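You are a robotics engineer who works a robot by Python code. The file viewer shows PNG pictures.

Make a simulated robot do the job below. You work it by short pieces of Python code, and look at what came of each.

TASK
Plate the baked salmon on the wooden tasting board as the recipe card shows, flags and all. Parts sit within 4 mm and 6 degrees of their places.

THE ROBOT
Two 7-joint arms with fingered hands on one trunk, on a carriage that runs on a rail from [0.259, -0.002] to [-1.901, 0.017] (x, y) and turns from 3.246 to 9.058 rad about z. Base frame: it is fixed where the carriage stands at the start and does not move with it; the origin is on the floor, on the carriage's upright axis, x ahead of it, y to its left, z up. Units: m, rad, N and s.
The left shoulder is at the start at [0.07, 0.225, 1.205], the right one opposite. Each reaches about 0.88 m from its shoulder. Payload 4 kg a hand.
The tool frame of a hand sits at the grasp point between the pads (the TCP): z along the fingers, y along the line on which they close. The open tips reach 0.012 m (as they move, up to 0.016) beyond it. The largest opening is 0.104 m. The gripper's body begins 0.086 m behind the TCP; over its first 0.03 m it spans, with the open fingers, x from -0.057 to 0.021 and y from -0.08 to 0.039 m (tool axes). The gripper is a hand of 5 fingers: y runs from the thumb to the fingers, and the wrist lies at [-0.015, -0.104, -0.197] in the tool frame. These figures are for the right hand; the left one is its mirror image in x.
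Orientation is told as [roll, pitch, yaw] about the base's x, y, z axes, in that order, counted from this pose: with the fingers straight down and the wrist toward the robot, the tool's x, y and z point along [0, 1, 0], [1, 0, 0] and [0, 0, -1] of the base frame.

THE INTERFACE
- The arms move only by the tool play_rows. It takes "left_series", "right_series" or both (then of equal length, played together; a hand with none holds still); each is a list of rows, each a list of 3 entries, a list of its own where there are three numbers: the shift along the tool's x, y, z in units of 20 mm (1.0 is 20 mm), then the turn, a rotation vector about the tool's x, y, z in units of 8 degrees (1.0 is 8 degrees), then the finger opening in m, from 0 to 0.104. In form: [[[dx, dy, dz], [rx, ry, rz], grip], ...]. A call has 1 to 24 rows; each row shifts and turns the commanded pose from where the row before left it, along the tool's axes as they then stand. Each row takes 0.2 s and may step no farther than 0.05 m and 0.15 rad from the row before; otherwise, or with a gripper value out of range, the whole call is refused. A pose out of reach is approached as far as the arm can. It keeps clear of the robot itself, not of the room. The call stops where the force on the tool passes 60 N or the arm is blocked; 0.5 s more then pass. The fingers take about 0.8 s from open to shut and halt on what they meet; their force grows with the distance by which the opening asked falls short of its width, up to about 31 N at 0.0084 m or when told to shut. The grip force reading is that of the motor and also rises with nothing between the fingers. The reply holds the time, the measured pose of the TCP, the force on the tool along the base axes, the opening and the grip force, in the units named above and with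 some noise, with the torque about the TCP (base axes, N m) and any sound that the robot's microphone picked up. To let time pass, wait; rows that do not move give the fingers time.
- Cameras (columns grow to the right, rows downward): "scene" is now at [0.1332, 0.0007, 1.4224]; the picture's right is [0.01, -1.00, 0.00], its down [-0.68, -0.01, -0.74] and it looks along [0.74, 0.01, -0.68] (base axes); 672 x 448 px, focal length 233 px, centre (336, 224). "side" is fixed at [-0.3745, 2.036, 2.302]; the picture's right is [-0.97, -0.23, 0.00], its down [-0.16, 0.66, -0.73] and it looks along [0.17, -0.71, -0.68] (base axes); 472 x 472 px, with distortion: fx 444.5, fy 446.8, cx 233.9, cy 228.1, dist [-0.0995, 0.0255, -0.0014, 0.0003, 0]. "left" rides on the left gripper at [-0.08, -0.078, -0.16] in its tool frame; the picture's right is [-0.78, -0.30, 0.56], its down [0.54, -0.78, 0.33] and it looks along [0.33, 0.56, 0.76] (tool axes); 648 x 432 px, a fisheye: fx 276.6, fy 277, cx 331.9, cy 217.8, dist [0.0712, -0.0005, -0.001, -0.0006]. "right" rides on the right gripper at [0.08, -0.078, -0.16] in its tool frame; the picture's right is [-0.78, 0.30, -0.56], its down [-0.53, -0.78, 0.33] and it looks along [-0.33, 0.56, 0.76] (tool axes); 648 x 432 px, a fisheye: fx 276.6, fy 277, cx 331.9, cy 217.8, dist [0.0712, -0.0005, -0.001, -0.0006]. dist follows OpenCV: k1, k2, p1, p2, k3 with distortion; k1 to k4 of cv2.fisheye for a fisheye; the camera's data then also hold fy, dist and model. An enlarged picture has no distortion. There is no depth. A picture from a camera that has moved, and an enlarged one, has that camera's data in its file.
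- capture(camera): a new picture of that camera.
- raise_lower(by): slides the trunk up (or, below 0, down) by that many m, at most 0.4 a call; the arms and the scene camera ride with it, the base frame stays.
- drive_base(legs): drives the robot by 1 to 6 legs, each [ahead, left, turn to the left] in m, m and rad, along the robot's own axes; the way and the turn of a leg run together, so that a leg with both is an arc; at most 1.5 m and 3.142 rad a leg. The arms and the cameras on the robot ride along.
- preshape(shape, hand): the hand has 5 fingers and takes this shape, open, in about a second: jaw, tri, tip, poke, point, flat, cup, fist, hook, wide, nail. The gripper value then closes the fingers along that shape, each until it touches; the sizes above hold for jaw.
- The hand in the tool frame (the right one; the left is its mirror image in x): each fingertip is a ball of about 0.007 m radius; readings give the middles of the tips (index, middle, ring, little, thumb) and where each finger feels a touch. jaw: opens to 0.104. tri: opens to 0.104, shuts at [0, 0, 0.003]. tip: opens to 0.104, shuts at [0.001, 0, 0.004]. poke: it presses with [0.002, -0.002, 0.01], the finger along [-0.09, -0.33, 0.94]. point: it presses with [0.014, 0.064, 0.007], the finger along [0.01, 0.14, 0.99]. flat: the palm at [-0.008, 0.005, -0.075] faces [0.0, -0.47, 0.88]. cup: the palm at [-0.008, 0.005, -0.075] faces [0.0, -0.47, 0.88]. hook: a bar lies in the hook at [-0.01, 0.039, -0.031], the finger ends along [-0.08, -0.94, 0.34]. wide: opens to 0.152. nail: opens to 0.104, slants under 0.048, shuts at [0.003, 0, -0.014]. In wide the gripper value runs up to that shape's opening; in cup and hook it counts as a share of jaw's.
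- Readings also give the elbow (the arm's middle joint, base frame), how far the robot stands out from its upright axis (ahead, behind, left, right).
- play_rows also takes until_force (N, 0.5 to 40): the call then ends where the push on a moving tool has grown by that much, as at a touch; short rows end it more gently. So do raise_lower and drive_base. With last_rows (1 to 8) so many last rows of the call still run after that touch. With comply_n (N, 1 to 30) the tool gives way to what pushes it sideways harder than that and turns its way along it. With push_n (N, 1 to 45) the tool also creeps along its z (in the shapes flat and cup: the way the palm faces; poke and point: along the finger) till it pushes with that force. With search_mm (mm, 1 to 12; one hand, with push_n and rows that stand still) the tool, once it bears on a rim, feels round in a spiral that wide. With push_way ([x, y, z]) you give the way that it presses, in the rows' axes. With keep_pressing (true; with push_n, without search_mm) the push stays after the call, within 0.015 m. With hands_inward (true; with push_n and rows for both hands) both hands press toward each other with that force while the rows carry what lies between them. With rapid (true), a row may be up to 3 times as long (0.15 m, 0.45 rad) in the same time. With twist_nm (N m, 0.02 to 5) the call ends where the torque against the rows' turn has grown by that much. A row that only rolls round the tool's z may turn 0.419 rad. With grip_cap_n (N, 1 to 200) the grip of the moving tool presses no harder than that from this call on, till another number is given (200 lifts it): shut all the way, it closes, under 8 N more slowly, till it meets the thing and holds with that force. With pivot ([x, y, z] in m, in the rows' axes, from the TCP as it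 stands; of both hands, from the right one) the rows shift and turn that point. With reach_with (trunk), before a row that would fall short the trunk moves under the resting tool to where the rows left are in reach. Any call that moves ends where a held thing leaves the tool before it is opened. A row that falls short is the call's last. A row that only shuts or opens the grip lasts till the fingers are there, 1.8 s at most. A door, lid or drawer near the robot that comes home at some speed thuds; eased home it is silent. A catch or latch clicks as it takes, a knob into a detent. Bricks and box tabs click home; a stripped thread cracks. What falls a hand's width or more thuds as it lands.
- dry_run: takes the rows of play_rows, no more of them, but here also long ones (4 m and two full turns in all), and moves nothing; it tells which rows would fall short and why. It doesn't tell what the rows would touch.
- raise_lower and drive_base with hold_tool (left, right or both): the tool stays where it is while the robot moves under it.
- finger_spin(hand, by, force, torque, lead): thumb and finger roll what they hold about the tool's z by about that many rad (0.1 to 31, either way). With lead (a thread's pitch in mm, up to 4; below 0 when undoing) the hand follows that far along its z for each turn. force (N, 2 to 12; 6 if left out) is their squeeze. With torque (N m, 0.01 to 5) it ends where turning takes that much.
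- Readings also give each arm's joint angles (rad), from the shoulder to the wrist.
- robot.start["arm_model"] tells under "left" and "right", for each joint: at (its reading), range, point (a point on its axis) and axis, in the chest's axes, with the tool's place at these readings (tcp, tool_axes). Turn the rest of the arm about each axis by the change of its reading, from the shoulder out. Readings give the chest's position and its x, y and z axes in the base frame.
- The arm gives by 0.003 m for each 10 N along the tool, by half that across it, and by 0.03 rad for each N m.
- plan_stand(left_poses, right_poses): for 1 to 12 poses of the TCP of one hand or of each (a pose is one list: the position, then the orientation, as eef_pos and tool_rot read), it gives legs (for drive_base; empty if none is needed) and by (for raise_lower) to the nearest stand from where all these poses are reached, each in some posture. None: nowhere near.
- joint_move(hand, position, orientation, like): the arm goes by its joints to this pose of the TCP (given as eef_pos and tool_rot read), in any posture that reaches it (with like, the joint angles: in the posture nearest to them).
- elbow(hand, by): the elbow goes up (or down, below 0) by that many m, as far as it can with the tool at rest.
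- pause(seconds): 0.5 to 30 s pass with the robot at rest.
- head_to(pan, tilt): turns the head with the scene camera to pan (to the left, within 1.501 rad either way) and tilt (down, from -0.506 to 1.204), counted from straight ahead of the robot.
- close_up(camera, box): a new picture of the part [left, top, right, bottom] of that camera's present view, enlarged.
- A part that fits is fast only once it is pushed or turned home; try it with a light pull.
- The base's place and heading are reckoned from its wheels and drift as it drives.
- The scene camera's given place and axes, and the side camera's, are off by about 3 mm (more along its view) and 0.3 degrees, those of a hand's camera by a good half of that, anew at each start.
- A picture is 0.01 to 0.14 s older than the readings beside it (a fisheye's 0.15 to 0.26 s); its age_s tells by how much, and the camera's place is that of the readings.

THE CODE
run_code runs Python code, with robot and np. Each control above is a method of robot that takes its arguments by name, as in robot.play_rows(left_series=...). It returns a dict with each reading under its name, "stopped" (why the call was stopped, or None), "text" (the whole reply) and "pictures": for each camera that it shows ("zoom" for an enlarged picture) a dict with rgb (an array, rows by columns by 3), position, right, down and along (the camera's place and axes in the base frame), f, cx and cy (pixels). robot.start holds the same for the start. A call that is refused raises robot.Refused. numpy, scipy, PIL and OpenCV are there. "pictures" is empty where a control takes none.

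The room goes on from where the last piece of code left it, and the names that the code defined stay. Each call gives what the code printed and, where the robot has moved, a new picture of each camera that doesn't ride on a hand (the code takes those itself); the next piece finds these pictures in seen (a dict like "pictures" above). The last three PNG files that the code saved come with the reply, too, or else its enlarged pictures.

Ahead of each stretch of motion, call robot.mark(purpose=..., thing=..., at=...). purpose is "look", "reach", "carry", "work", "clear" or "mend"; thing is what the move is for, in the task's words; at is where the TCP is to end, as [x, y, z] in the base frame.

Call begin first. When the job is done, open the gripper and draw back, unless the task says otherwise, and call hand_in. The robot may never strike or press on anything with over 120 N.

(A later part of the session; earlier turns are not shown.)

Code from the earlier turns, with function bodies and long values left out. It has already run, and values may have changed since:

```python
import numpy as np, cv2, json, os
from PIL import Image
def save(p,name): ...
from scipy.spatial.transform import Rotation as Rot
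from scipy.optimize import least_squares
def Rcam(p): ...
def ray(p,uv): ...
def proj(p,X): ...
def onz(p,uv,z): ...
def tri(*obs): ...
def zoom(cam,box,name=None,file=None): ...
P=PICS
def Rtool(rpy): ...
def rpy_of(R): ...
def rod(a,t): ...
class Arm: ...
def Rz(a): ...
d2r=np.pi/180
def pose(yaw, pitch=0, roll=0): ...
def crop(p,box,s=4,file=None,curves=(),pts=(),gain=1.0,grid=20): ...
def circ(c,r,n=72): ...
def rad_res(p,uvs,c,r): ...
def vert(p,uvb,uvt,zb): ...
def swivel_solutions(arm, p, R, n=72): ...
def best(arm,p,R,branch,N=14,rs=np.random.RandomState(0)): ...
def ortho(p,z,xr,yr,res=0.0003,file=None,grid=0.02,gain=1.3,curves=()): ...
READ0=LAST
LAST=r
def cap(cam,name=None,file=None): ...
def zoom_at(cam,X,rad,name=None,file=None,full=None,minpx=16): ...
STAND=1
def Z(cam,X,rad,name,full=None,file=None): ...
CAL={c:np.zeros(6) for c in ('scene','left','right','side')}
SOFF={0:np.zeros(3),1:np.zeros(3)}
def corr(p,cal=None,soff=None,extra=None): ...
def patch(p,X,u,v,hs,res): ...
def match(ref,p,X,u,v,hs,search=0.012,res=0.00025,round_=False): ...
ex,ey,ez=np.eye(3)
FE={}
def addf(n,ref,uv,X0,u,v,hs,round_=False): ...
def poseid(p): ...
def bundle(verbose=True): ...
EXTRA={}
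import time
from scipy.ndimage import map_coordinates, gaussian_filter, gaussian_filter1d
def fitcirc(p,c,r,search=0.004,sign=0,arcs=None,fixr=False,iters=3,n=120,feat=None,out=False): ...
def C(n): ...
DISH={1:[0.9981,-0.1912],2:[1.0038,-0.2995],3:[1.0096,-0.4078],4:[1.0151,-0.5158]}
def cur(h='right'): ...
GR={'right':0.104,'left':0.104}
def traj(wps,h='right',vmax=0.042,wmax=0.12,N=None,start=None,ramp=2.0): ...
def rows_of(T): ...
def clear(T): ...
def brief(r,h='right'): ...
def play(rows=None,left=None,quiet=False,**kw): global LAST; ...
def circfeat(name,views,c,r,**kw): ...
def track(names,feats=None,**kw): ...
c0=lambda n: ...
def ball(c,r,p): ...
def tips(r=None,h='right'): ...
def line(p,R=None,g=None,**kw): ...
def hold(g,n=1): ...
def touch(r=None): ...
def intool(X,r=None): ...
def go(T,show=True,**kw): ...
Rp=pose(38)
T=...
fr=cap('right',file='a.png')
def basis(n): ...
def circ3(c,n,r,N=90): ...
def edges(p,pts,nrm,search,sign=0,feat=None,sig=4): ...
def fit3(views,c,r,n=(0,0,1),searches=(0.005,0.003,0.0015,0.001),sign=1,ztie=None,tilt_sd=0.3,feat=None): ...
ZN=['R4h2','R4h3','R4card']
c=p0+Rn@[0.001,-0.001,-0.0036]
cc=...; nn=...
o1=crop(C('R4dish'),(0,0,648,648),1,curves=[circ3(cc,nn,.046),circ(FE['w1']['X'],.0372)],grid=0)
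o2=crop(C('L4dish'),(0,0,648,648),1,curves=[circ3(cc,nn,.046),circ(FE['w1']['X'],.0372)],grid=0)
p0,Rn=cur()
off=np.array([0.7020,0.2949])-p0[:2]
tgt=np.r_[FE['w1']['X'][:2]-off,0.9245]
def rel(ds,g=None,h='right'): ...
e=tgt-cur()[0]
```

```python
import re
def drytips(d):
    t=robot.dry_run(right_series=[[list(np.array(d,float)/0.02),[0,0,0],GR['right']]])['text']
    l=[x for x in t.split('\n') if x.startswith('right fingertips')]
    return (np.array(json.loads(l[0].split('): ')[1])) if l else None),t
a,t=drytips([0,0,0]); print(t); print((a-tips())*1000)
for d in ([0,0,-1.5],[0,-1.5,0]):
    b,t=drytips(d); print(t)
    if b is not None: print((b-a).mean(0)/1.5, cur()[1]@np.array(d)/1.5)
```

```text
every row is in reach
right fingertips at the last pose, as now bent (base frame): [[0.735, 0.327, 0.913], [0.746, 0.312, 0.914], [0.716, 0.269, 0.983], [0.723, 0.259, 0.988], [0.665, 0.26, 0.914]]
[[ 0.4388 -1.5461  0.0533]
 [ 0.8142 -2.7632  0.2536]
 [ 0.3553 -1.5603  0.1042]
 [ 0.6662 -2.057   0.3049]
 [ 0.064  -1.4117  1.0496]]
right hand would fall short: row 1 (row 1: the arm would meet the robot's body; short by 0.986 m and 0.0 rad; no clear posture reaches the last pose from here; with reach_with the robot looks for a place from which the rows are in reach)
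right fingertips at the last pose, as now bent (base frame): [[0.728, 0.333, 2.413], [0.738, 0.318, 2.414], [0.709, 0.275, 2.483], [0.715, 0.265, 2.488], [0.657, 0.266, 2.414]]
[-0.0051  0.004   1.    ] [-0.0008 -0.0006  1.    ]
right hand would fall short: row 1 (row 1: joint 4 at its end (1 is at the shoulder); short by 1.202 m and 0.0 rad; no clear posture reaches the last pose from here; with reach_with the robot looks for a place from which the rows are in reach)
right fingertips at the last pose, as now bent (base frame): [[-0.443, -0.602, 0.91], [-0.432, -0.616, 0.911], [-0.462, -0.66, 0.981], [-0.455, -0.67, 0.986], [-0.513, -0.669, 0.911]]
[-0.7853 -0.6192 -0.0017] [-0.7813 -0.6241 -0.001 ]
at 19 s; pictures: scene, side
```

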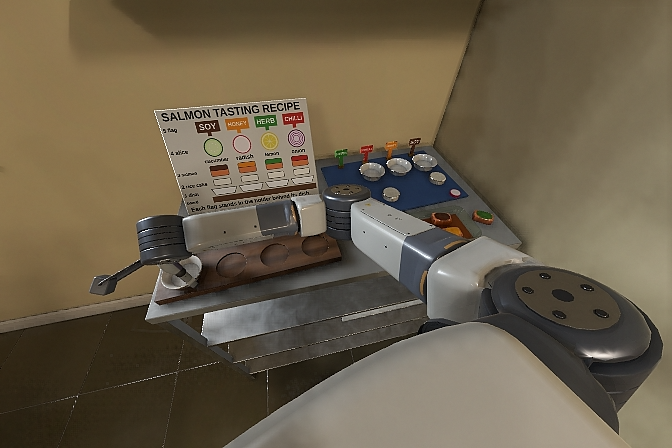

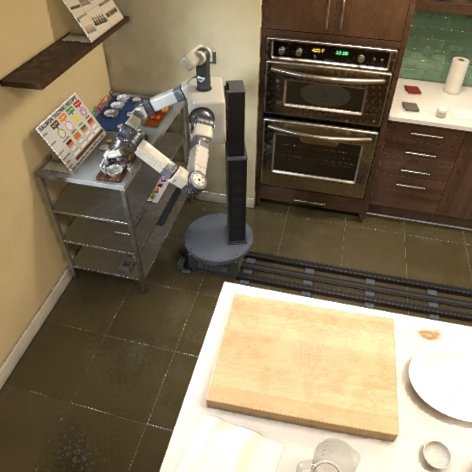

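```python
def cmdpose():
    a,_=drytips([0,0,0]); z=(drytips([0,0,-2.0])[0]-a).mean(0)/-2.0; y=(drytips([0,-2.0,0])[0]-a).mean(0)/-2.0
    u,_,vt=np.linalg.svd(np.c_[np.cross(y,z),y,z]); R=u@vt
    return (a-np.array(LAST['right_fingertips'])@R.T).mean(0),R
def path(wps,**kw): return traj(wps,start=cmdpose(),**kw)
import inspect
LEVEL=[['w1','w2','w3','w4'],['h1','h2','h3','h4'],['lemon','cuc'],['onion','radish']]
def bundle(verbose=1):
    fs_=[k for k,f in FE.items() if len({poseid(P[n]) for n in f['obs']})>1]
    cams=['scene','left','right']; stands=[s for s in SOFF if s!=STAND]
    pids=sorted({poseid(P[n]) for k in fs_ for n in FE[k]['obs']})
    x0=np.r_[np.concatenate([CAL[c] for c in cams]),np.concatenate([SOFF[s] for s in stands]),np.concatenate([EXTRA.get(i,np.zeros(6)) for i in pids]),np.concatenate([FE[k]['X'] for k in fs_])]
    ob=[(i,n) for i,k in enumerate(fs_) for n in FE[k]['obs']]
    DC=np.array([ray(dict(P[n],position=np.zeros(3),right=ex,down=ey,along=ez),FE[fs_[i]]['obs'][n][0])[1] for i,n in ob]); FI=np.array([i for i,n in ob]); PI=np.array([pids.index(poseid(P[n])) for i,n in ob]); FF=np.array([min(P[n]['f'],1700) for i,n in ob])
    rep={poseid(P[n]):P[n] for i,n in ob}; Rp_=np.array([Rcam(rep[i]) for i in pids]); Op=np.array([rep[i]['position'] for i in pids]); ci=np.array([cams.index(i[0]) for i in pids]); si=np.array([(stands+[STAND]).index(i[1]) for i in pids])
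    n1=18+3*len(stands); n2=n1+6*len(pids); lev=[[fs_.index(k) for k in g if k in fs_] for g in LEVEL]
    def res(x,det=False):
        cal=x[:18].reshape(3,6); so=np.vstack([x[18:n1].reshape(-1,3),np.zeros(3)]); ext=x[n1:n2].reshape(-1,6); X=x[n2:].reshape(-1,3)
        c=cal[ci]+ext; O=Op+np.einsum('nji,nj->ni',Rp_,c[:,:3]); R=Rot.from_rotvec(c[:,3:]).as_matrix()@Rp_
        Q=Rot.from_rotvec(np.outer(so[si,2],ez)).as_matrix(); O=np.einsum('nij,nj->ni',Q,O)+np.c_[so[si,:2],np.zeros(len(si))]; R=R@Q.transpose(0,2,1)
        cc=np.einsum('nij,nj->ni',R[PI],X[FI]-O[PI]); dist=np.linalg.norm(cc,axis=1); e=cc-DC*dist[:,None]
        if det: return [(fs_[i],n,np.linalg.norm(ee)*1000) for (i,n),ee in zip(ob,e)]
        pr=[cal[0]/np.r_[.002,.002,.004,[.0035]*3],(cal[1:]/np.r_[.0012,.0012,.002,[.002]*3]).ravel(),(so[:-1]/[.006,.006,.01]).ravel(),(ext/np.r_[[.0002]*3,[.0006]*3]).ravel()]+[(X[g,2]-X[g,2].mean())/0.0001 for g in lev if len(g)>1]
        return np.r_[(e/np.hypot(0.00015,0.5*dist/FF)[:,None]).ravel(),np.concatenate(pr)]
    s=least_squares(res,x0,loss='soft_l1',f_scale=2.0,x_scale=1e-3,max_nfev=25); x=s.x
    for i,c in enumerate(cams): CAL[c]=x[6*i:6*i+6]
    for i,st in enumerate(stands): SOFF[st]=x[18+3*i:21+3*i]
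    for i,pid in enumerate(pids): EXTRA[pid]=x[n1+6*i:n1+6*i+6]
    for i,k in enumerate(fs_): FE[k]['X']=x[n2+3*i:n2+3*i+3]
    D=res(x,True); sd=np.sqrt(np.diag(np.linalg.inv(s.jac.T@s.jac)))
    if verbose:
        for i,c in enumerate(cams): print(c,np.round(CAL[c]*1000,1),'+-',np.round(sd[6*i:6*i+6]*1000,1))
        for i,k in enumerate(fs_):
            if verbose>1 or not k.startswith('c_'): print('%-8s'%k,FE[k]['X'],'n=%d'%len(FE[k]['obs']),' '.join('%s:%.1f'%(n,e) for kk,n,e in D if kk==k and e>0.45))
    return D
D=bundle()
for i,n in [(2,'S1m1'),(3,'S1m2'),(4,'S1m2')]:
    c,r_,inf=fitcirc(C(n),[DISH[i][0]-.003,DISH[i][1],FE['dish1']['X'][2]],0.046,0.004,sign=1,arcs=[(-100,80)]); DISH[i]=c[:2]; print('dish',i,c,round(r_,4),inf)
robot.mark(purpose='clear',thing='dish',at=list(cur()[0]))
r=play(hold(0.104,1)); touch()
p0,R0_=cmdpose(); Rd=pose(-35)
T=path([(p0+[0,0,0.03],R0_,None),([0.745,0.20,0.985],None,None),([0.87,-0.13,0.995],None,None),([DISH[2][0]-0.008,DISH[2][1]+0.005,0.975],Rd,None),([*DISH[2],0.942],Rd,None)])
robot.mark(purpose='reach',thing='dish',at=[*DISH[2],0.909])
r=go(T)
fr=cap('right'); Z('right',[*DISH[2],0.912],0.062,'R5dish',fr,'a.png'); Z('right',FE['fchilli']['X'],0.035,'R5fl',fr); Z('right',FE['fherb']['X'],0.035,'R5fl2',fr)
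Z('scene',[*FE['w1']['X'][:2],0.91],0.075,'S5w1',None,'b.png'); Z('left',[*FE['w1']['X'][:2],0.91],0.065,'L5w1',None,'c.png')
```

```text
scene [ 0.6 -1.6 -6.   0.6 -4.   0.3] +- [0.7 1.  1.  1.2 0.9 0.9]
left [0.  2.2 0.3 2.5 0.2 1.4] +- [0.8 0.7 1.  1.  1.1 0.9]
right [-1.1 -0.3  1.9  2.2 -1.  -0.1] +- [0.7 0.6 1.  0.8 0.8 0.7]
lemon    [ 0.8823 -0.0138  0.8875] n=8 
onion    [ 0.8533 -0.2531  0.8957] n=5 
cuc      [ 0.7561 -0.1676  0.8875] n=8 R0board:0.5
radish   [ 0.834  -0.5415  0.8957] n=4 
h1       [0.7729 0.2958 0.9159] n=6 L0board:0.6 L2h12:0.5
h2       [0.7787 0.1859 0.916 ] n=8 
h3       [0.7852 0.0764 0.916 ] n=9 
h4       [ 0.7909 -0.0339  0.916 ] n=9 
fherb    [ 1.0702 -0.199   0.9507] n=6 
fchilli  [ 1.0754 -0.2989  0.9509] n=3 
fhoney   [ 1.0811 -0.3991  0.951 ] n=5 
fsoy     [ 1.0865 -0.4994  0.9504] n=5 
dish1    [ 0.9946 -0.191   0.9114] n=4 
w2       [0.7091 0.1833 0.9002] n=5 
w4       [ 0.7198 -0.0369  0.9002] n=4 
w1       [0.7039 0.2934 0.9002] n=3 
w3       [0.7145 0.0733 0.9002] n=3 
dish 2 [ 1.0003 -0.2991  0.9114] 0.0459 n=60/60 rms=0.16
dish 3 [ 1.0063 -0.4072  0.9114] 0.0459 n=55/60 rms=0.16
dish 4 [ 1.0121 -0.5152  0.9114] 0.0459 n=55/60 rms=0.18
t=20.8 stopped: None | pos [0.7036, 0.2906, 0.9169] rpy [-0.2 -0.3 38.6] F [0.0, -0.1, -0.7] w 0.0961 gf 0.1 
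   q [1.187, 0.089, -1.395, 1.545, -2.529, 1.368, -2.072] el [0.6588, -0.1043, 1.0799] chest z 1.2068
    right_mean force: [0.12, 0.41, 0.27] / right joints allow a turn about the tool's z of: [1.396, -0.698]
   tips [0.0095, 0.0566, 0.0039] [-0.0092, 0.0593, 0.0042] [-0.0002, -0.0592, 0.0008] {}
Traceback (most recent call last):
  File "code32", line 42, in <module>
    p0,R0_=cmdpose(); Rd=pose(-35)
           ~~~~~~~^^
  File "code32", line 3, in cmdpose
    a,_=drytips([0,0,0]); z=(drytips([0,0,-2.0])[0]-a).mean(0)/-2.0; y=(drytips([0,-2.0,0])[0]-a).mean(0)/-2.0
                             ~~~~~~~^^^^^^^^^^^^
  File "code31", line 4, in drytips
    t=robot.dry_run(right_series=[[list(np.array(d,float)/0.02),[0,0,0],GR['right']]])['text']
      ~~~~~~~~~~~~~^^^^^^^^^^^^^^^^^^^^^^^^^^^^^^^^^^^^^^^^^^^^^^^^^^^^^^^^^^^^^^^^^^^
Refused: -100.0 is not a number from -75 to 75
at 21 s; pictures: scene, side
```

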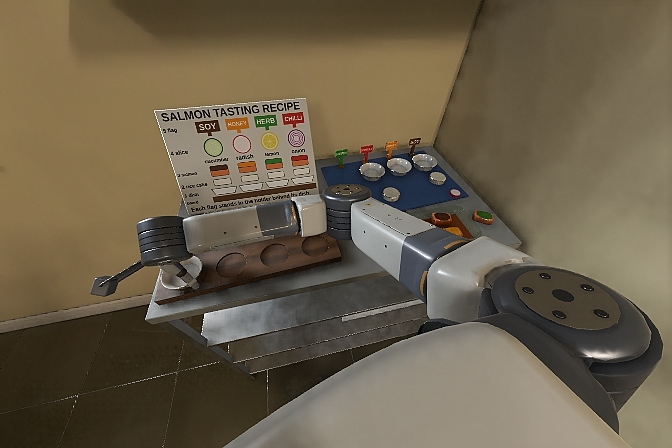

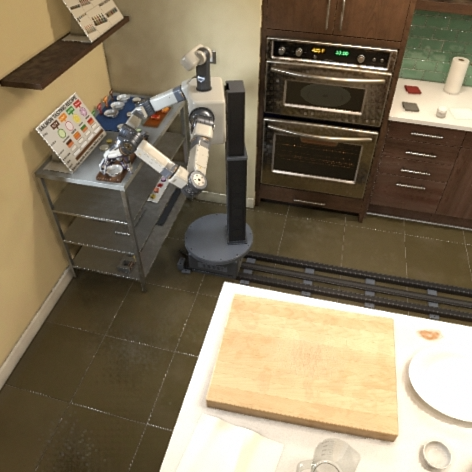

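```python
def cmdpose():
    a,_=drytips([0,0,0]); z=(drytips([0,0,-1.5])[0]-a).mean(0)/-1.5; y=(drytips([0,-1.5,0])[0]-a).mean(0)/-1.5
    u,_,vt=np.linalg.svd(np.c_[np.cross(y,z),y,z]); R=u@vt
    return (a-np.array(LAST['right_fingertips'])@R.T).mean(0),R
p0,R0_=cmdpose(); Rd=pose(-35); print(p0)
T=path([(p0+[0,0,0.03],R0_,None),([0.745,0.20,0.985],None,None),([0.87,-0.13,0.995],None,None),([DISH[2][0]-0.008,DISH[2][1]+0.005,0.975],Rd,None),([*DISH[2],0.942],Rd,None)])
robot.mark(purpose='reach',thing='dish',at=[*DISH[2],0.909])
r=go(T); print('err',(cur()[0]-T[0][-1])*1000)
fr=cap('right'); Z('right',[*DISH[2],0.912],0.062,'R5dish',fr,'a.png'); Z('right',FE['fchilli']['X'],0.035,'R5fl',fr); Z('right',FE['fherb']['X'],0.035,'R5fl2',fr)
Z('scene',[*FE['w1']['X'][:2],0.91],0.075,'S5w1',None,'b.png'); Z('left',[*FE['w1']['X'][:2],0.91],0.065,'L5w1',None,'c.png')
print(fit3([(C('R5dish'),[(-40,140)])],[*DISH[2],0.9114],0.046,tilt_sd=0.002))
print(fit3([(C('S5w1'),None),(C('L5w1'),None)],[*FE['w1']['X'][:2],0.9185],0.046,searches=(0.003,0.002,0.001)))
```

```text
[0.7045 0.2916 0.9168]
rows 20 {'card': 0.067, 'wall': 0.271, 'back': 0.099} every row is in reach
t=27.4 stopped: None | pos [1.0014, -0.2995, 0.9419] rpy [ -0.2   0.1 -35.1] F [-0.3, 0.1, 0.8] w 0.0943 gf 0.1 
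   q [1.155, 0.988, -1.107, 1.244, -2.414, 1.34, -1.948] el [0.6206, -0.3947, 1.1351] chest z 1.2086
    right joints allow a turn about the tool's z of: [1.047, -0.698]
err [ 1.0759 -0.438  -0.1   ]
(array([ 1.0018, -0.2985,  0.911 ]), array([0.    , 0.0001, 1.    ]), 'inliers [60] of [60], tilt 0.0 deg')
(array([0.7036, 0.2926, 0.9192]), array([-0.0103, -0.0019,  0.9999]), 'inliers [86, 91] of [118, 120], tilt 0.6 deg')
at 28 s; pictures: scene, side, a.png, b.png, c.png
```

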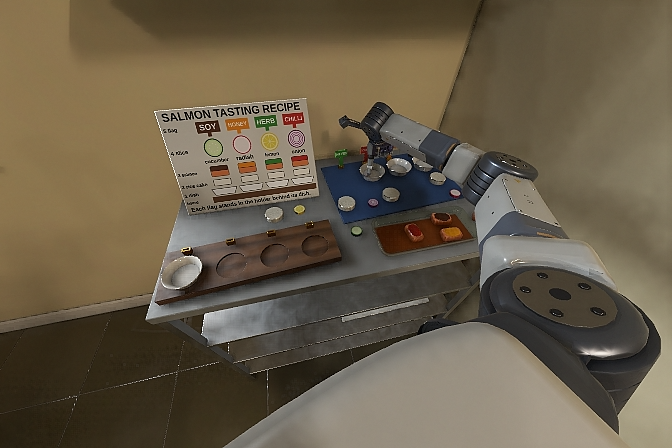

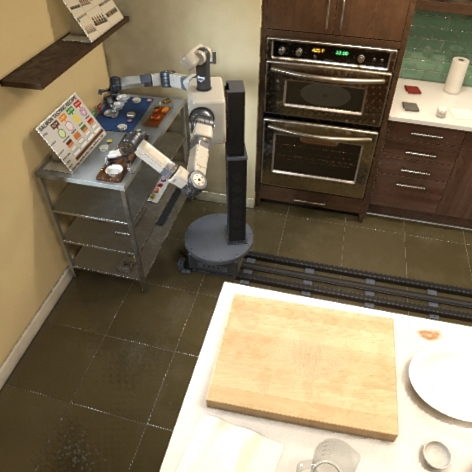

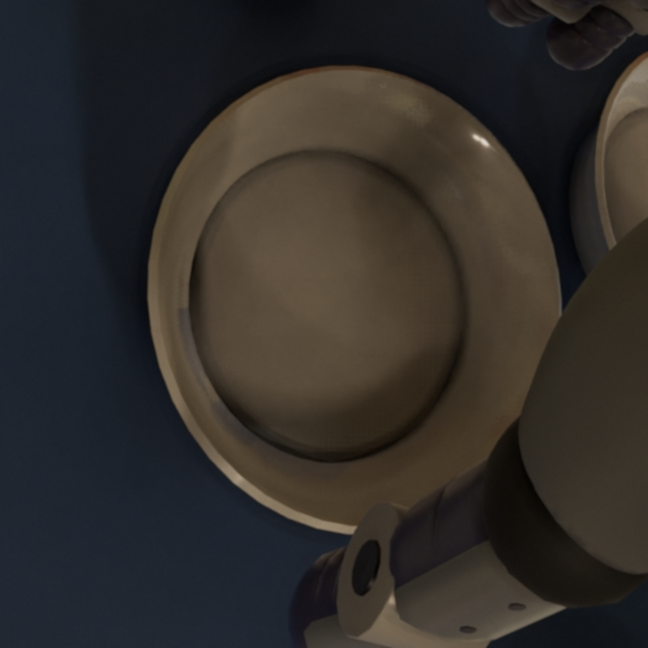

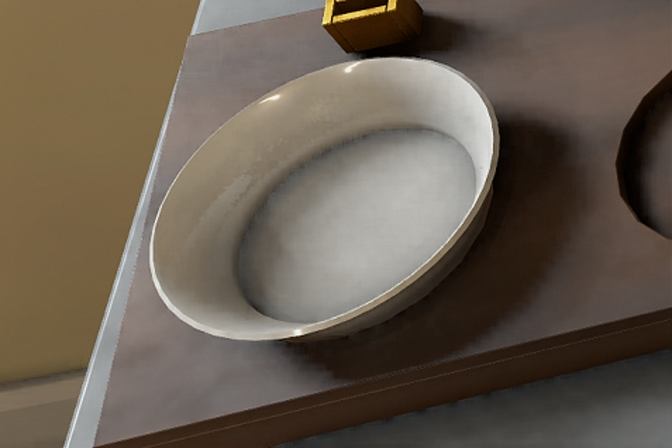

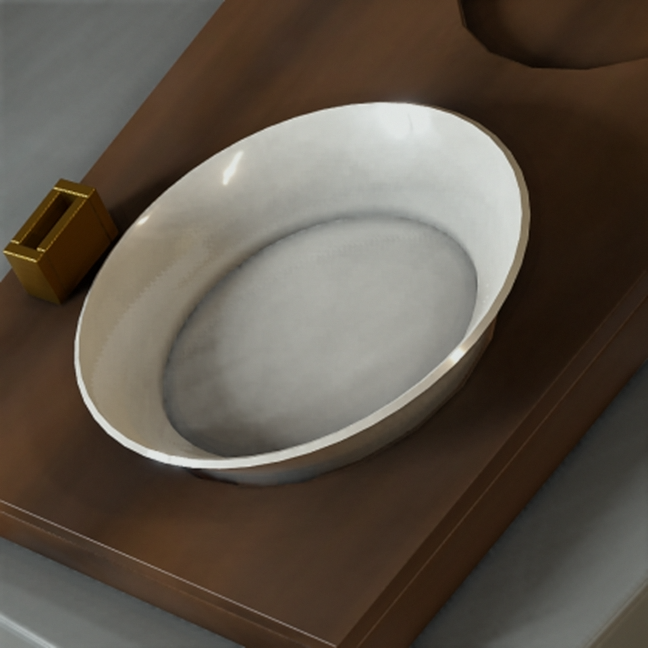

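```python
print(LAST['text'])
circfeat('dish2',['R5dish'],[*DISH[2],.9114],.046,sign=1,arcs=[(-40,140)])
circfeat('dish2',['S1m1','S_m1'],[*DISH[2],.9114],.046,sign=1,arcs=[(-100,80)],search=0.003)
LEVEL.append(['dish1','dish2','dish3','dish4']); LEVEL.append(['fherb','fchilli','fhoney'])
track(['R5fl','R5fl2'],search=0.005); D=bundle()
```

```text
time: 27.4
left_eef_pos: [0.5203, 0.5219, 1.1208]
left_tool_rot: [0.0, -0.084, -0.347]
left_force: [0.6, -0.1, -0.9]
left_moment: [0.01, 0.02, 0.0]
left_gripper_width: 0.1038
left_grip_force: 0.1
left_shape: jaw
left_fingertips: [[-0.0058, 0.0579, 0.0029], [0.0114, 0.0583, 0.0039], [0.0276, 0.06, 0.0], [0.0431, 0.0572, -0.0196], [-0.0004, -0.0586, 0.0013]]
left_joint angles: [0.318, 1.222, 0.286, 1.929, 1.662, -1.555, -0.272]
left_elbow: [0.1598, 0.5542, 1.1095]
right_eef_pos: [1.0014, -0.2995, 0.9419]
right_tool_rot: [-0.004, 0.001, -0.613]
right_force: [-0.3, 0.1, 0.8]
right_moment: [0.03, -0.04, 0.03]
right_gripper_width: 0.0943
right_grip_force: 0.1
right_shape: tri
right_fingertips: [[0.0085, 0.0584, 0.0027], [-0.0092, 0.0593, 0.0042], [-0.0247, -0.0063, -0.0559], [-0.037, -0.008, -0.062], [-0.0002, -0.0592, 0.0008]]
right_joint angles: [1.155, 0.988, -1.107, 1.244, -2.414, 1.34, -1.948]
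right_elbow: [0.6206, -0.3947, 1.1351]
right joints allow a turn about the tool's z of: [1.047, -0.698]
trunk travel left (down, up): [-0.702, 0.238]
robot x, y, heading: [0.214, -0.0047, 0.318]
stands out: [0.702, 2.253, 0.876, 0.602]
chest position: [0.2165, -0.0016, 1.2086]
chest axes: [[0.9491, 0.3151, 0.0001], [-0.3151, 0.9491, 0.0001], [-0.0001, -0.0001, 1.0]]
head pan, tilt: [-0.55, 0.848]
dish2 R5dish [ 1.0017 -0.2983  0.9114] 0.0459 n=60/60 rms=0.04
dish2 S1m1 [ 1.0004 -0.2991  0.9114] 0.0459 n=60/60 rms=0.16
dish2 S_m1 [ 1.0006 -0.2991  0.9114] 0.0458 n=52/60 rms=0.17
scene [ 0.9 -1.8 -5.8  0.6 -3.8  0.5] +- [0.7 1.  1.  1.2 0.9 0.8]
left [0.2 1.9 0.4 2.8 0.4 1.6] +- [0.8 0.7 1.  1.  1.1 0.9]
right [-0.9 -0.2  2.2  1.7 -1.1  0.1] +- [0.7 0.6 1.  0.8 0.8 0.7]
lemon    [ 0.8828 -0.014   0.8873] n=8 
onion    [ 0.8538 -0.2534  0.8954] n=5 
cuc      [ 0.7565 -0.1679  0.8873] n=8 
radish   [ 0.8346 -0.5419  0.8954] n=4 
h1       [0.7732 0.2957 0.9158] n=6 L0board:0.6 L2h12:0.5
h2       [0.7791 0.1858 0.9159] n=8 
h3       [0.7856 0.0762 0.9159] n=9 
h4       [ 0.7913 -0.034   0.9159] n=9 
fherb    [ 1.0713 -0.1995  0.9502] n=7 
fchilli  [ 1.0769 -0.2994  0.9502] n=3 
fhoney   [ 1.0826 -0.3998  0.9502] n=5 
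fsoy     [ 1.0877 -0.5001  0.9499] n=5 
dish1    [ 0.9954 -0.1914  0.911 ] n=4 
w2       [0.7094 0.1831 0.9001] n=5 
w4       [ 0.7202 -0.0371  0.9001] n=4 
w1       [0.7042 0.2933 0.9   ] n=3 
w3       [0.7149 0.0731 0.9   ] n=3 
dish2    [ 1.0014 -0.2992  0.9109] n=3
at 28 s; pictures: none, as the robot has not moved
```

```python
def descend(tgt,R=None,g=None,step=0.005,guard=3,lead=0.4,comp=True,**kw):
    """straight down to tgt (measured frame); the sideways trim is done in the first part of the way"""
    pc,Rc=cmdpose(); pm,Rm=cur(); e=(pm-pc) if comp else np.zeros(3); e[2]*=0.0
    t=np.array(tgt,float)-e; mid=np.r_[t[:2],pc[2]+(t[2]-pc[2])*lead]; R=Rc if R is None else R
    T=traj([(mid,R,g),(t,R,g)],start=(pc,Rc),vmax=step,wmax=0.03,ramp=0.5)
    if guard: kw['until_force']=guard
    r=play(rows_of(T),**kw); print('   err mm',np.round((cur()[0]-tgt)*1000,1)); return r
def pick_dish(i,xy,zr=0.911):
    r=descend([*xy,zr-0.0032],step=0.006)
    assert not r['stopped']
    r=play(hold(0.07,1),grip_cap_n=10); touch()
    t=r.get('right_touch'); assert t and t[4] is not None and (t[0] is not None or t[1] is not None)
def carry_dish(w,Rp,via):
    p0,Rc=cmdpose(); W=FE['w%d'%w]['X']
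    T=path([(p0+[-0.004,0,0.035],Rc,None)]+[(v,None,None) for v in via]+[([W[0]+0.002,W[1]-0.005,0.955],Rp,None),([W[0],W[1],0.93],Rp,None)])
    robot.mark(purpose='carry',thing='dish',at=[W[0],W[1],0.916])
    r=go(T); touch(); print('   err mm',(cur()[0]-T[0][-1])*1000)
    fr=cap('right'); Z('right',cur()[0]-[0,0,0.01],0.07,'Rh',fr,'a.png'); Z('left',cur()[0]-[0,0,0.01],0.075,'Lh',None,'b.png')
    c=cur()[0]+[0,0,0.003]; cc,nn,inf=fit3([(C('Rh'),[(45,215)])],c,0.046,searches=(0.004,0.002,0.001),tilt_sd=0.02,ztie=(c[2],0.0005)); print(cc,nn,inf,intool(cc),'to well',(W-cc)[:2]*1000)
    return cc
pick_dish(2,FE['dish2']['X'][:2])
cc=carry_dish(2,pose(38),[[0.85,-0.13,0.985],[0.735,0.11,0.98]])
```

```text
t=32.3 stopped: None | pos [0.9985, -0.2988, 0.9076] rpy [ -0.2  -0.1 -35.1] F [-0.7, -0.8, -0.3] w 0.0943 gf 0.0 
   q [1.103, 0.976, -1.126, 1.225, -2.435, 1.279, -1.909] el [0.6201, -0.3913, 1.1216] chest z 1.2086
    right joints allow a turn about the tool's z of: [1.047, -0.698]
   err mm [-2.9  0.4 -0.2]
t=33.5 stopped: None | pos [0.9988, -0.2987, 0.9077] rpy [ -0.2   0.1 -35.1] F [0.0, -0.1, 0.0] w 0.0795 gf 9.7 
   q [1.103, 0.976, -1.124, 1.223, -2.435, 1.279, -1.909] el [0.6202, -0.3918, 1.1231] chest z 1.2086
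    right_mean force: [0.02, -0.1, -0.2] / right_touch: [[0.0085, 0.0463, -0.0055], [-0.0066, 0.0434, 0.0018], -, -, [-0.0001, -0.043, -0.0052]] / right joints allow a turn about the tool's z of: [1.047, -0.698]
   tips [0.0085, 0.0502, 0.0036] [-0.0093, 0.0476, 0.0037] [-0.0001, -0.048, 0.0032] {'right_touch': [[0.0085, 0.0463, -0.0055], [-0.0066, 0.0434, 0.0018], None, None, [-0.0001, -0.043, -0.0052]]}
rows 18 {'card': 0.081, 'wall': 0.27, 'back': 0.111} every row is in reach
t=37.5 stopped: None | pos [0.7097, 0.1839, 0.9287] rpy [ 0.1 -0.2 38.1] F [0.0, -0.4, -0.3] w 0.0787 gf 9.6 
   q [1.141, 0.398, -1.335, 1.888, -2.496, 1.421, -2.079] el [0.6703, -0.2078, 1.0801] chest z 1.2084
    right_touch: [[0.0091, 0.046, -0.0052], [-0.0068, 0.0418, 0.0022], -, -, [0.0006, -0.0435, -0.0049]] / right joints allow a turn about the tool's z of: [5.236, -0.698]
   tips [0.0087, 0.0488, 0.0031] [-0.0089, 0.0473, 0.0043] [-0.0001, -0.048, 0.0032] {'right_touch': [[0.0091, 0.046, -0.0052], [-0.0068, 0.0418, 0.0022], None, None, [0.0006, -0.0435, -0.0049]]}
   err mm [ 0.3125  0.7879 -1.3   ]
[0.7097 0.1855 0.9319] [-0.0043 -0.0306  0.9995] inliers [54] of [55], tilt 1.8 deg [ 0.0012  0.001  -0.0032] to well [-0.3328 -2.343 ]
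at 38 s; pictures: scene, side, a.png, b.png
```

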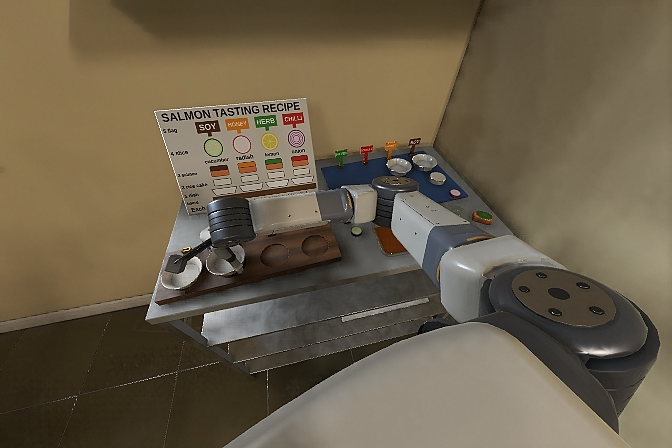

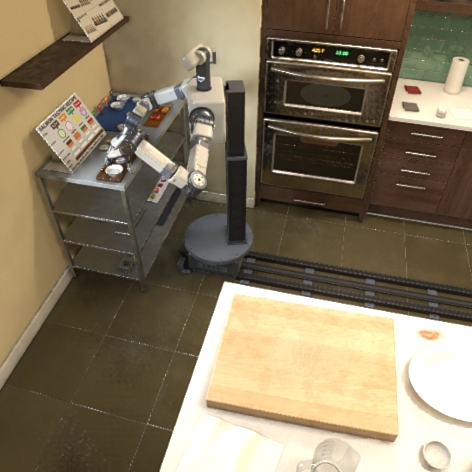

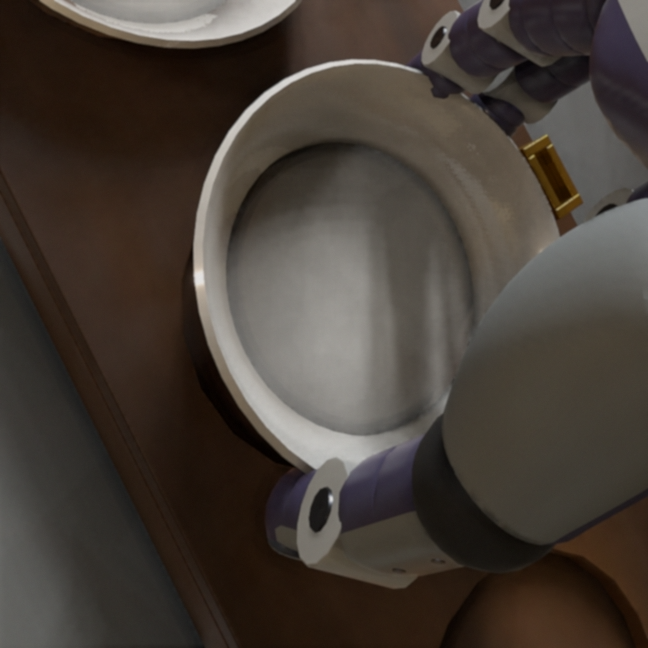

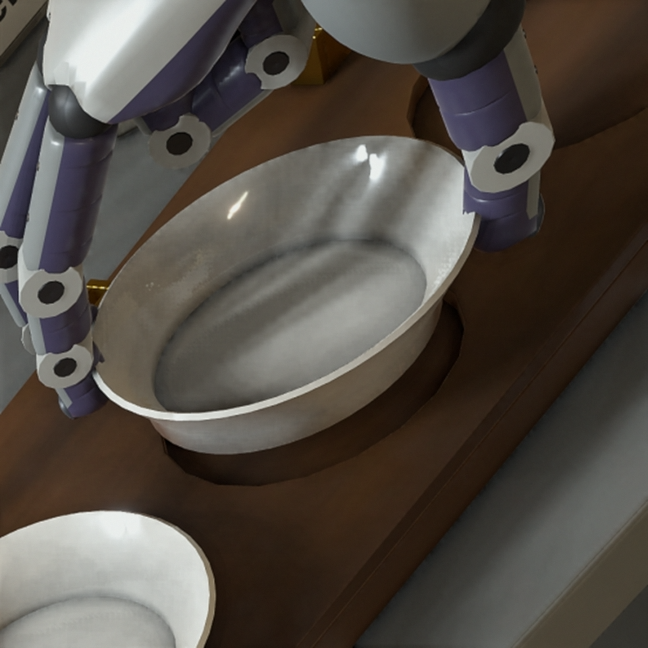

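```python
def fresh():
    global LAST
    r=robot.capture(camera='left')
    if 'right_eef_pos' in r: LAST=r
    return r
r=fresh(); print([k for k in r.keys()][:12], r.get('time'), r.get('right_eef_pos'), cmdpose()[0])
c2,n2,inf=fit3([(C('Rh'),[(45,215)]),(C('Lh'),[(250,20)])],cc,0.046,searches=(0.002,0.001),tilt_sd=0.05); print(c2,n2,inf,intool(c2))
foot=c2-0.024*n2; print(foot,FE['w2']['X'])
```

```text
['stopped', 'text', 'taken', 'pictures'] None None [0.7097 0.1836 0.9289]
[0.7087 0.1852 0.9336] [ 0.0128 -0.0217  0.9997] inliers [54, 12] of [54, 28], tilt 1.4 deg [ 0.0016  0.0001 -0.0049]
[0.7084 0.1857 0.9096] [0.7094 0.1831 0.9001]
at 38 s; pictures: scene, side
```

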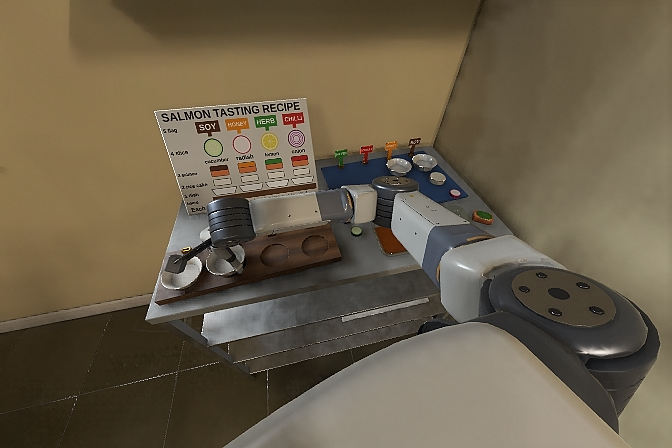

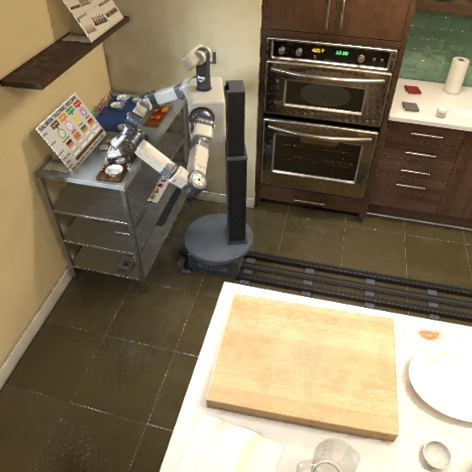

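```python
Rt0=Rtool(READ0['right_tool_rot']); pt0=np.array(READ0['right_eef_pos'])
RcR=Rcam(P['R0tri'])@Rt0; pcR=Rt0.T@(P['R0tri']['position']-pt0); print(pcR)
def toolpose(p):
    R=Rcam(p).T@RcR; return p['position']-R@pcR,R
print(toolpose(P['Rh'])[0],cur()[0])
def setdown(dxy,dz,guard=2.5,step=0.003,lead=2):
    n=int(np.ceil(dz/step)); ds=[[dxy[0]/lead*(i<lead),dxy[1]/lead*(i<lead),-dz/n] for i in range(n)]
    p0=cur()[0]; r=play(rel(ds),until_force=guard); print('   moved mm',np.round((cur()[0]-p0)*1000,1)); return r
r=setdown([0.0008,-0.0025],0.018); touch()
Z('left',cur()[0]-[0,0,0.01],0.065,'tmp',None,'a.png')
```

```text
[ 0.0799 -0.0781 -0.1617]
[0.7098 0.1824 0.9283] [0.7097 0.1839 0.9287]
t=39.4 stopped: stopped in row 6 (right hand): the force on the tool changed by as much as was asked; the commanded pose now lies on the row's line, as far along as the tool got | pos [0.7116, 0.1822, 0.9156] rpy [ 0.1 -0.1 37.9] F [0.1, 0.6, -1.7] w 0.0794 gf 9.8 
   q [1.122, 0.405, -1.353, 1.88, -2.519, 1.395, -2.073] el [0.6665, -0.2113, 1.0687] chest z 1.2084
    right_touch: [[0.0099, 0.0461, -0.0058], [-0.0072, 0.0417, 0.0014], -, -, [0.0013, -0.0433, -0.0047]] / right joints allow a turn about the tool's z of: [5.236, -0.698] / stopped in row 6 (right hand): the force on the tool changed by as much as was asked; the commanded pose now lies on the row's line, as far along as the tool got
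   moved mm [  1.9  -1.7 -13.1]
   tips [0.0089, 0.0493, 0.0046] [-0.0089, 0.0473, 0.0043] [0.0013, -0.0476, 0.0033] {'right_touch': [[0.0099, 0.0461, -0.0058], [-0.0072, 0.0417, 0.0014], None, None, [0.0013, -0.0433, -0.0047]]}
at 39 s; pictures: scene, side, a.png
```

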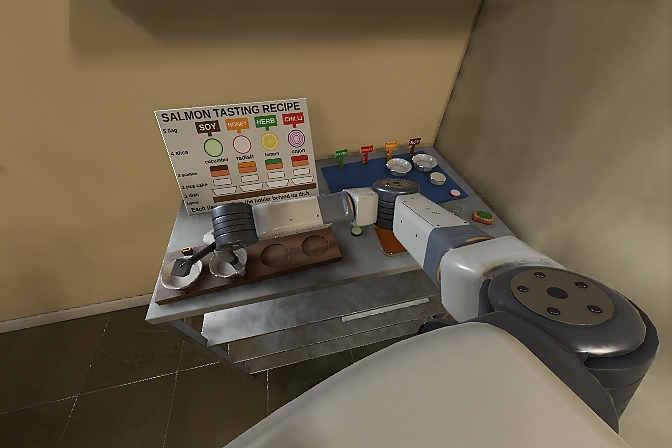

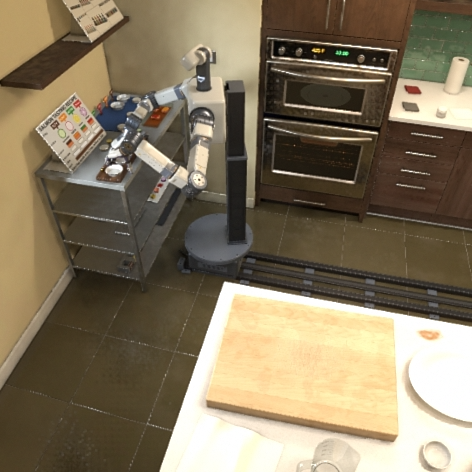

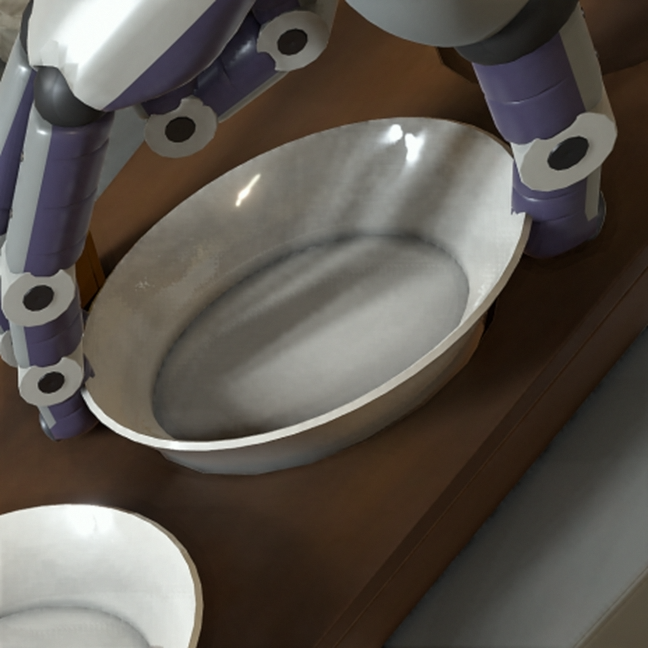

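```python
fr=cap('right'); Z('right',cur()[0]-[0,0,0.01],0.07,'Rh',fr); Z('left',cur()[0]-[0,0,0.01],0.07,'Lh',None)
print(toolpose(P['Rh'])[0])
c2,n2,inf=fit3([(C('Rh'),[(45,215)]),(C('Lh'),[(250,20),(70,200)])],cur()[0]+[0,0.001,0.005],0.046,searches=(0.004,0.002,0.001),tilt_sd=0.1); print(c2,n2,inf,intool(c2))
foot=c2-0.024*n2; print(foot,FE['w2']['X'])
cv=[circ3(c2,n2,.046),circ3(foot,n2,.035,45),circ(FE['w2']['X'],.0372,180)]
Image.fromarray(np.hstack([crop(C('Rh'),(0,0,648,648),1,curves=cv,grid=0,gain=1.3),crop(C('Lh'),(0,0,648,648),1,curves=cv,grid=0,gain=1.3)])).save('a.png')
```

```text
[0.7112 0.1821 0.914 ]
[0.7103 0.1848 0.9201] [-0.0141  0.0066  0.9999] inliers [53, 85] of [53, 86], tilt 0.9 deg [ 0.0029  0.0005 -0.0045]
[0.7106 0.1846 0.8961] [0.7094 0.1831 0.9001]
at 39 s; pictures: a.png
```

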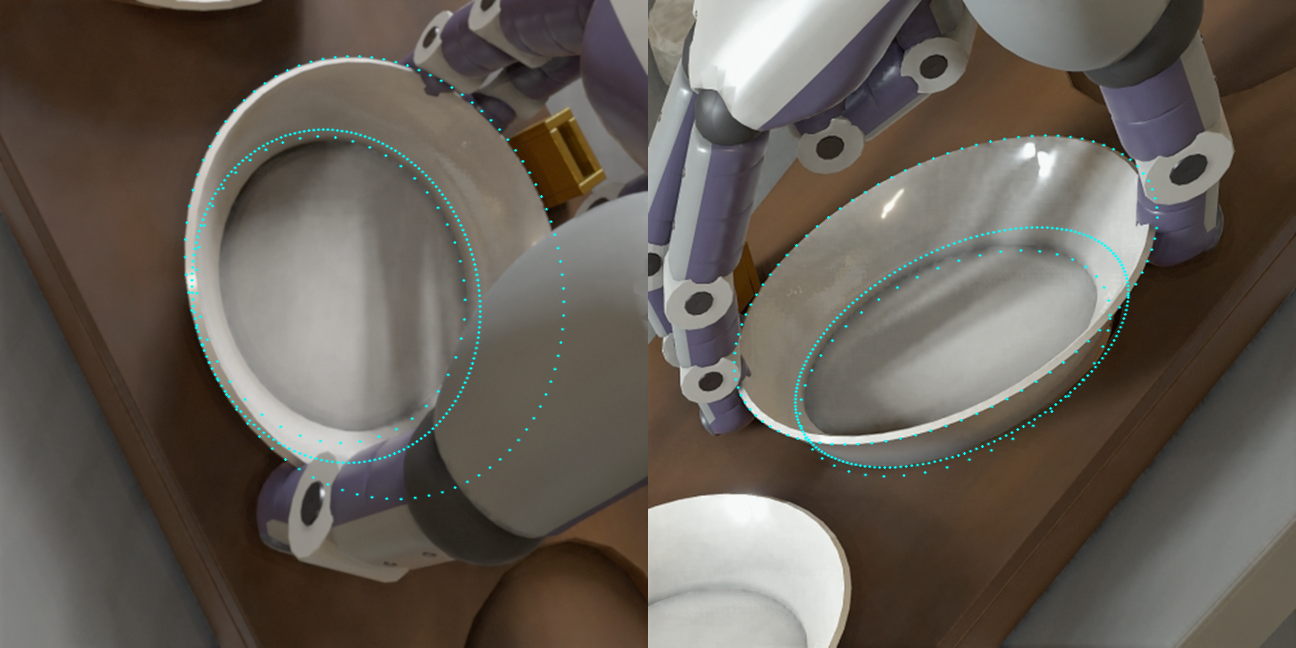

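```python
r=play(rel([[-0.0007,-0.0013,0]]))
robot.mark(purpose='clear',thing='dish',at=list(cur()[0]))
r=play(hold(0.104,1)); touch()
def reach_dish(i,via,Rd):
    p0,Rc=cmdpose()
    T=path([(p0+[0,0,0.03],Rc,None)]+[(v,None,None) for v in via]+[([DISH[i][0]-0.008,DISH[i][1]+0.005,0.975],Rd,None),([*DISH[i],0.935],Rd,None)])
    robot.mark(purpose='reach',thing='dish',at=[*DISH[i],0.908])
    r=go(T); time.sleep(0.8)
    fr=cap('right'); n='Rd%d'%i; Z('right',[*DISH[i],0.912],0.062,n,fr,'a.png'); print('   err mm',(cur()[0]-T[0][-1])*1000,(toolpose(P[n])[0]-T[0][-1])*1000)
    circfeat('dish%d'%i,[n],[*DISH[i],.911],.046,sign=1,arcs=[(-40,130)]); circfeat('dish%d'%i,['S1m2','S_m2'],[*DISH[i],.911],.046,sign=1,arcs=[(-100,80)],search=0.003)
    return fr
DISH[3]=DISH[3]+[0.001,0]; DISH[4]=DISH[4]+[0.001,0]
fr=reach_dish(3,[[0.76,0.09,0.985],[0.88,-0.2,0.995]],pose(-38))
Z('right',FE['fchilli']['X'],0.035,'R6fl',fr); Z('right',FE['fhoney']['X'],0.035,'R6fl2',fr); track(['R6fl','R6fl2'],search=0.005); D=bundle()
def check_dish(w):
    W=FE['w%d'%w]['X']; Z('scene',[*W[:2],0.91],0.075,'Sc',None,'b.png'); Z('left',[*W[:2],0.91],0.065,'Lc',None,'c.png')
    c,n,inf=fit3([(C('Sc'),None),(C('Lc'),None)],[*W[:2],0.919],0.046,searches=(0.003,0.002,0.001)); print('dish in well',w,c,inf,'off mm',np.round((c-W)*1000,1)); return c
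PD={1:np.array([0.7039,0.2925,0.919])}; PD[2]=check_dish(2)
```

```text
t=40.1 stopped: None | pos [0.7103, 0.1798, 0.9153] rpy [ 0.1 -0.2 37.9] F [0.4, 0.5, 0.7] w 0.0794 gf 10.4 
   q [1.121, 0.41, -1.353, 1.887, -2.52, 1.395, -2.072] el [0.6664, -0.2142, 1.071] chest z 1.2084
    right_touch: [[0.0089, 0.0465, -0.0054], [-0.0069, 0.0413, 0.0021], -, -, [0.001, -0.0442, -0.0054]] / right joints allow a turn about the tool's z of: [5.236, -0.698]
t=45.3 stopped: None | pos [0.7102, 0.1798, 0.9153] rpy [ 0.1 -0.2 37.9] F [0.1, 0.6, 0.3] w 0.096 gf 0.1 
   q [1.121, 0.41, -1.353, 1.887, -2.52, 1.395, -2.073] el [0.6664, -0.2142, 1.071] chest z 1.2084
    right_mean force: [-0.02, -0.04, -0.02] / right joints allow a turn about the tool's z of: [5.236, -0.698]
   tips [0.0091, 0.0572, 0.004] [-0.0088, 0.0585, 0.0035] [0.0003, -0.0602, 0.0006] {}
rows 20 {'card': 0.079, 'wall': 0.163, 'back': 0.093} every row is in reach
t=49.9 stopped: None | pos [1.0086, -0.4088, 0.9332] rpy [  0.1   0.  -37.9] F [-0.3, 0.8, -0.1] w 0.096 gf 0.2 
   q [1.117, 1.073, -1.054, 1.058, -2.347, 1.185, -2.119] el [0.6037, -0.415, 1.137] chest z 1.2087
    right joints allow a turn about the tool's z of: [0.873, -0.524]
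   err mm [ 1.3326 -1.6499 -1.8   ] [ 1.9945 -1.6692 -2.1761]
dish3 Rd3 [ 1.0083 -0.4063  0.911 ] 0.0461 n=57/57 rms=0.04
dish3 S1m2 [ 1.0072 -0.4076  0.911 ] 0.0459 n=56/60 rms=0.17
dish3 S_m2 [ 1.0074 -0.408   0.911 ] 0.0455 n=48/60 rms=0.17
scene [ 1.1 -2.  -5.4  0.6 -3.3  0.9] +- [0.7 1.  0.9 1.1 0.9 0.8]
left [0.2 1.8 0.5 3.1 0.6 1.9] +- [0.8 0.7 1.  1.  1.1 0.9]
right [-0.8 -0.3  2.4  1.4 -1.   0.4] +- [0.7 0.6 1.  0.8 0.8 0.7]
lemon    [ 0.8831 -0.0138  0.8873] n=8 
onion    [ 0.8541 -0.2532  0.8956] n=5 
cuc      [ 0.7569 -0.1678  0.8874] n=8 R0board:0.5
radish   [ 0.8351 -0.5415  0.8956] n=4 
h1       [0.7734 0.2957 0.9158] n=6 L0board:0.6 L2h12:0.5
h2       [0.7793 0.1859 0.9159] n=8 
h3       [0.7858 0.0763 0.9159] n=9 
h4       [ 0.7916 -0.034   0.9159] n=9 
fherb    [ 1.0717 -0.1993  0.9502] n=7 R0parts:0.5 L0mat:0.5
fchilli  [ 1.0778 -0.2987  0.9502] n=4 S_m1:0.5 L0mat:0.6
fhoney   [ 1.0832 -0.3995  0.9502] n=5 
fsoy     [ 1.088  -0.4995  0.95  ] n=5 
dish1    [ 0.9958 -0.1912  0.9109] n=4 
w2       [0.7096 0.1831 0.9001] n=5 
w4       [ 0.7205 -0.037   0.9001] n=4 
w1       [0.7043 0.2933 0.9   ] n=3 
w3       [0.7151 0.0731 0.9001] n=3 
dish2    [ 1.0018 -0.299   0.9109] n=3 
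dish3    [ 1.0082 -0.4073  0.9109] n=3 
dish in well 2 [0.71   0.1823 0.9184] inliers [85, 63] of [118, 110], tilt 1.2 deg off mm [ 0.4 -0.8 18.3]
at 52 s; pictures: scene, side, a.png, b.png, c.png
```

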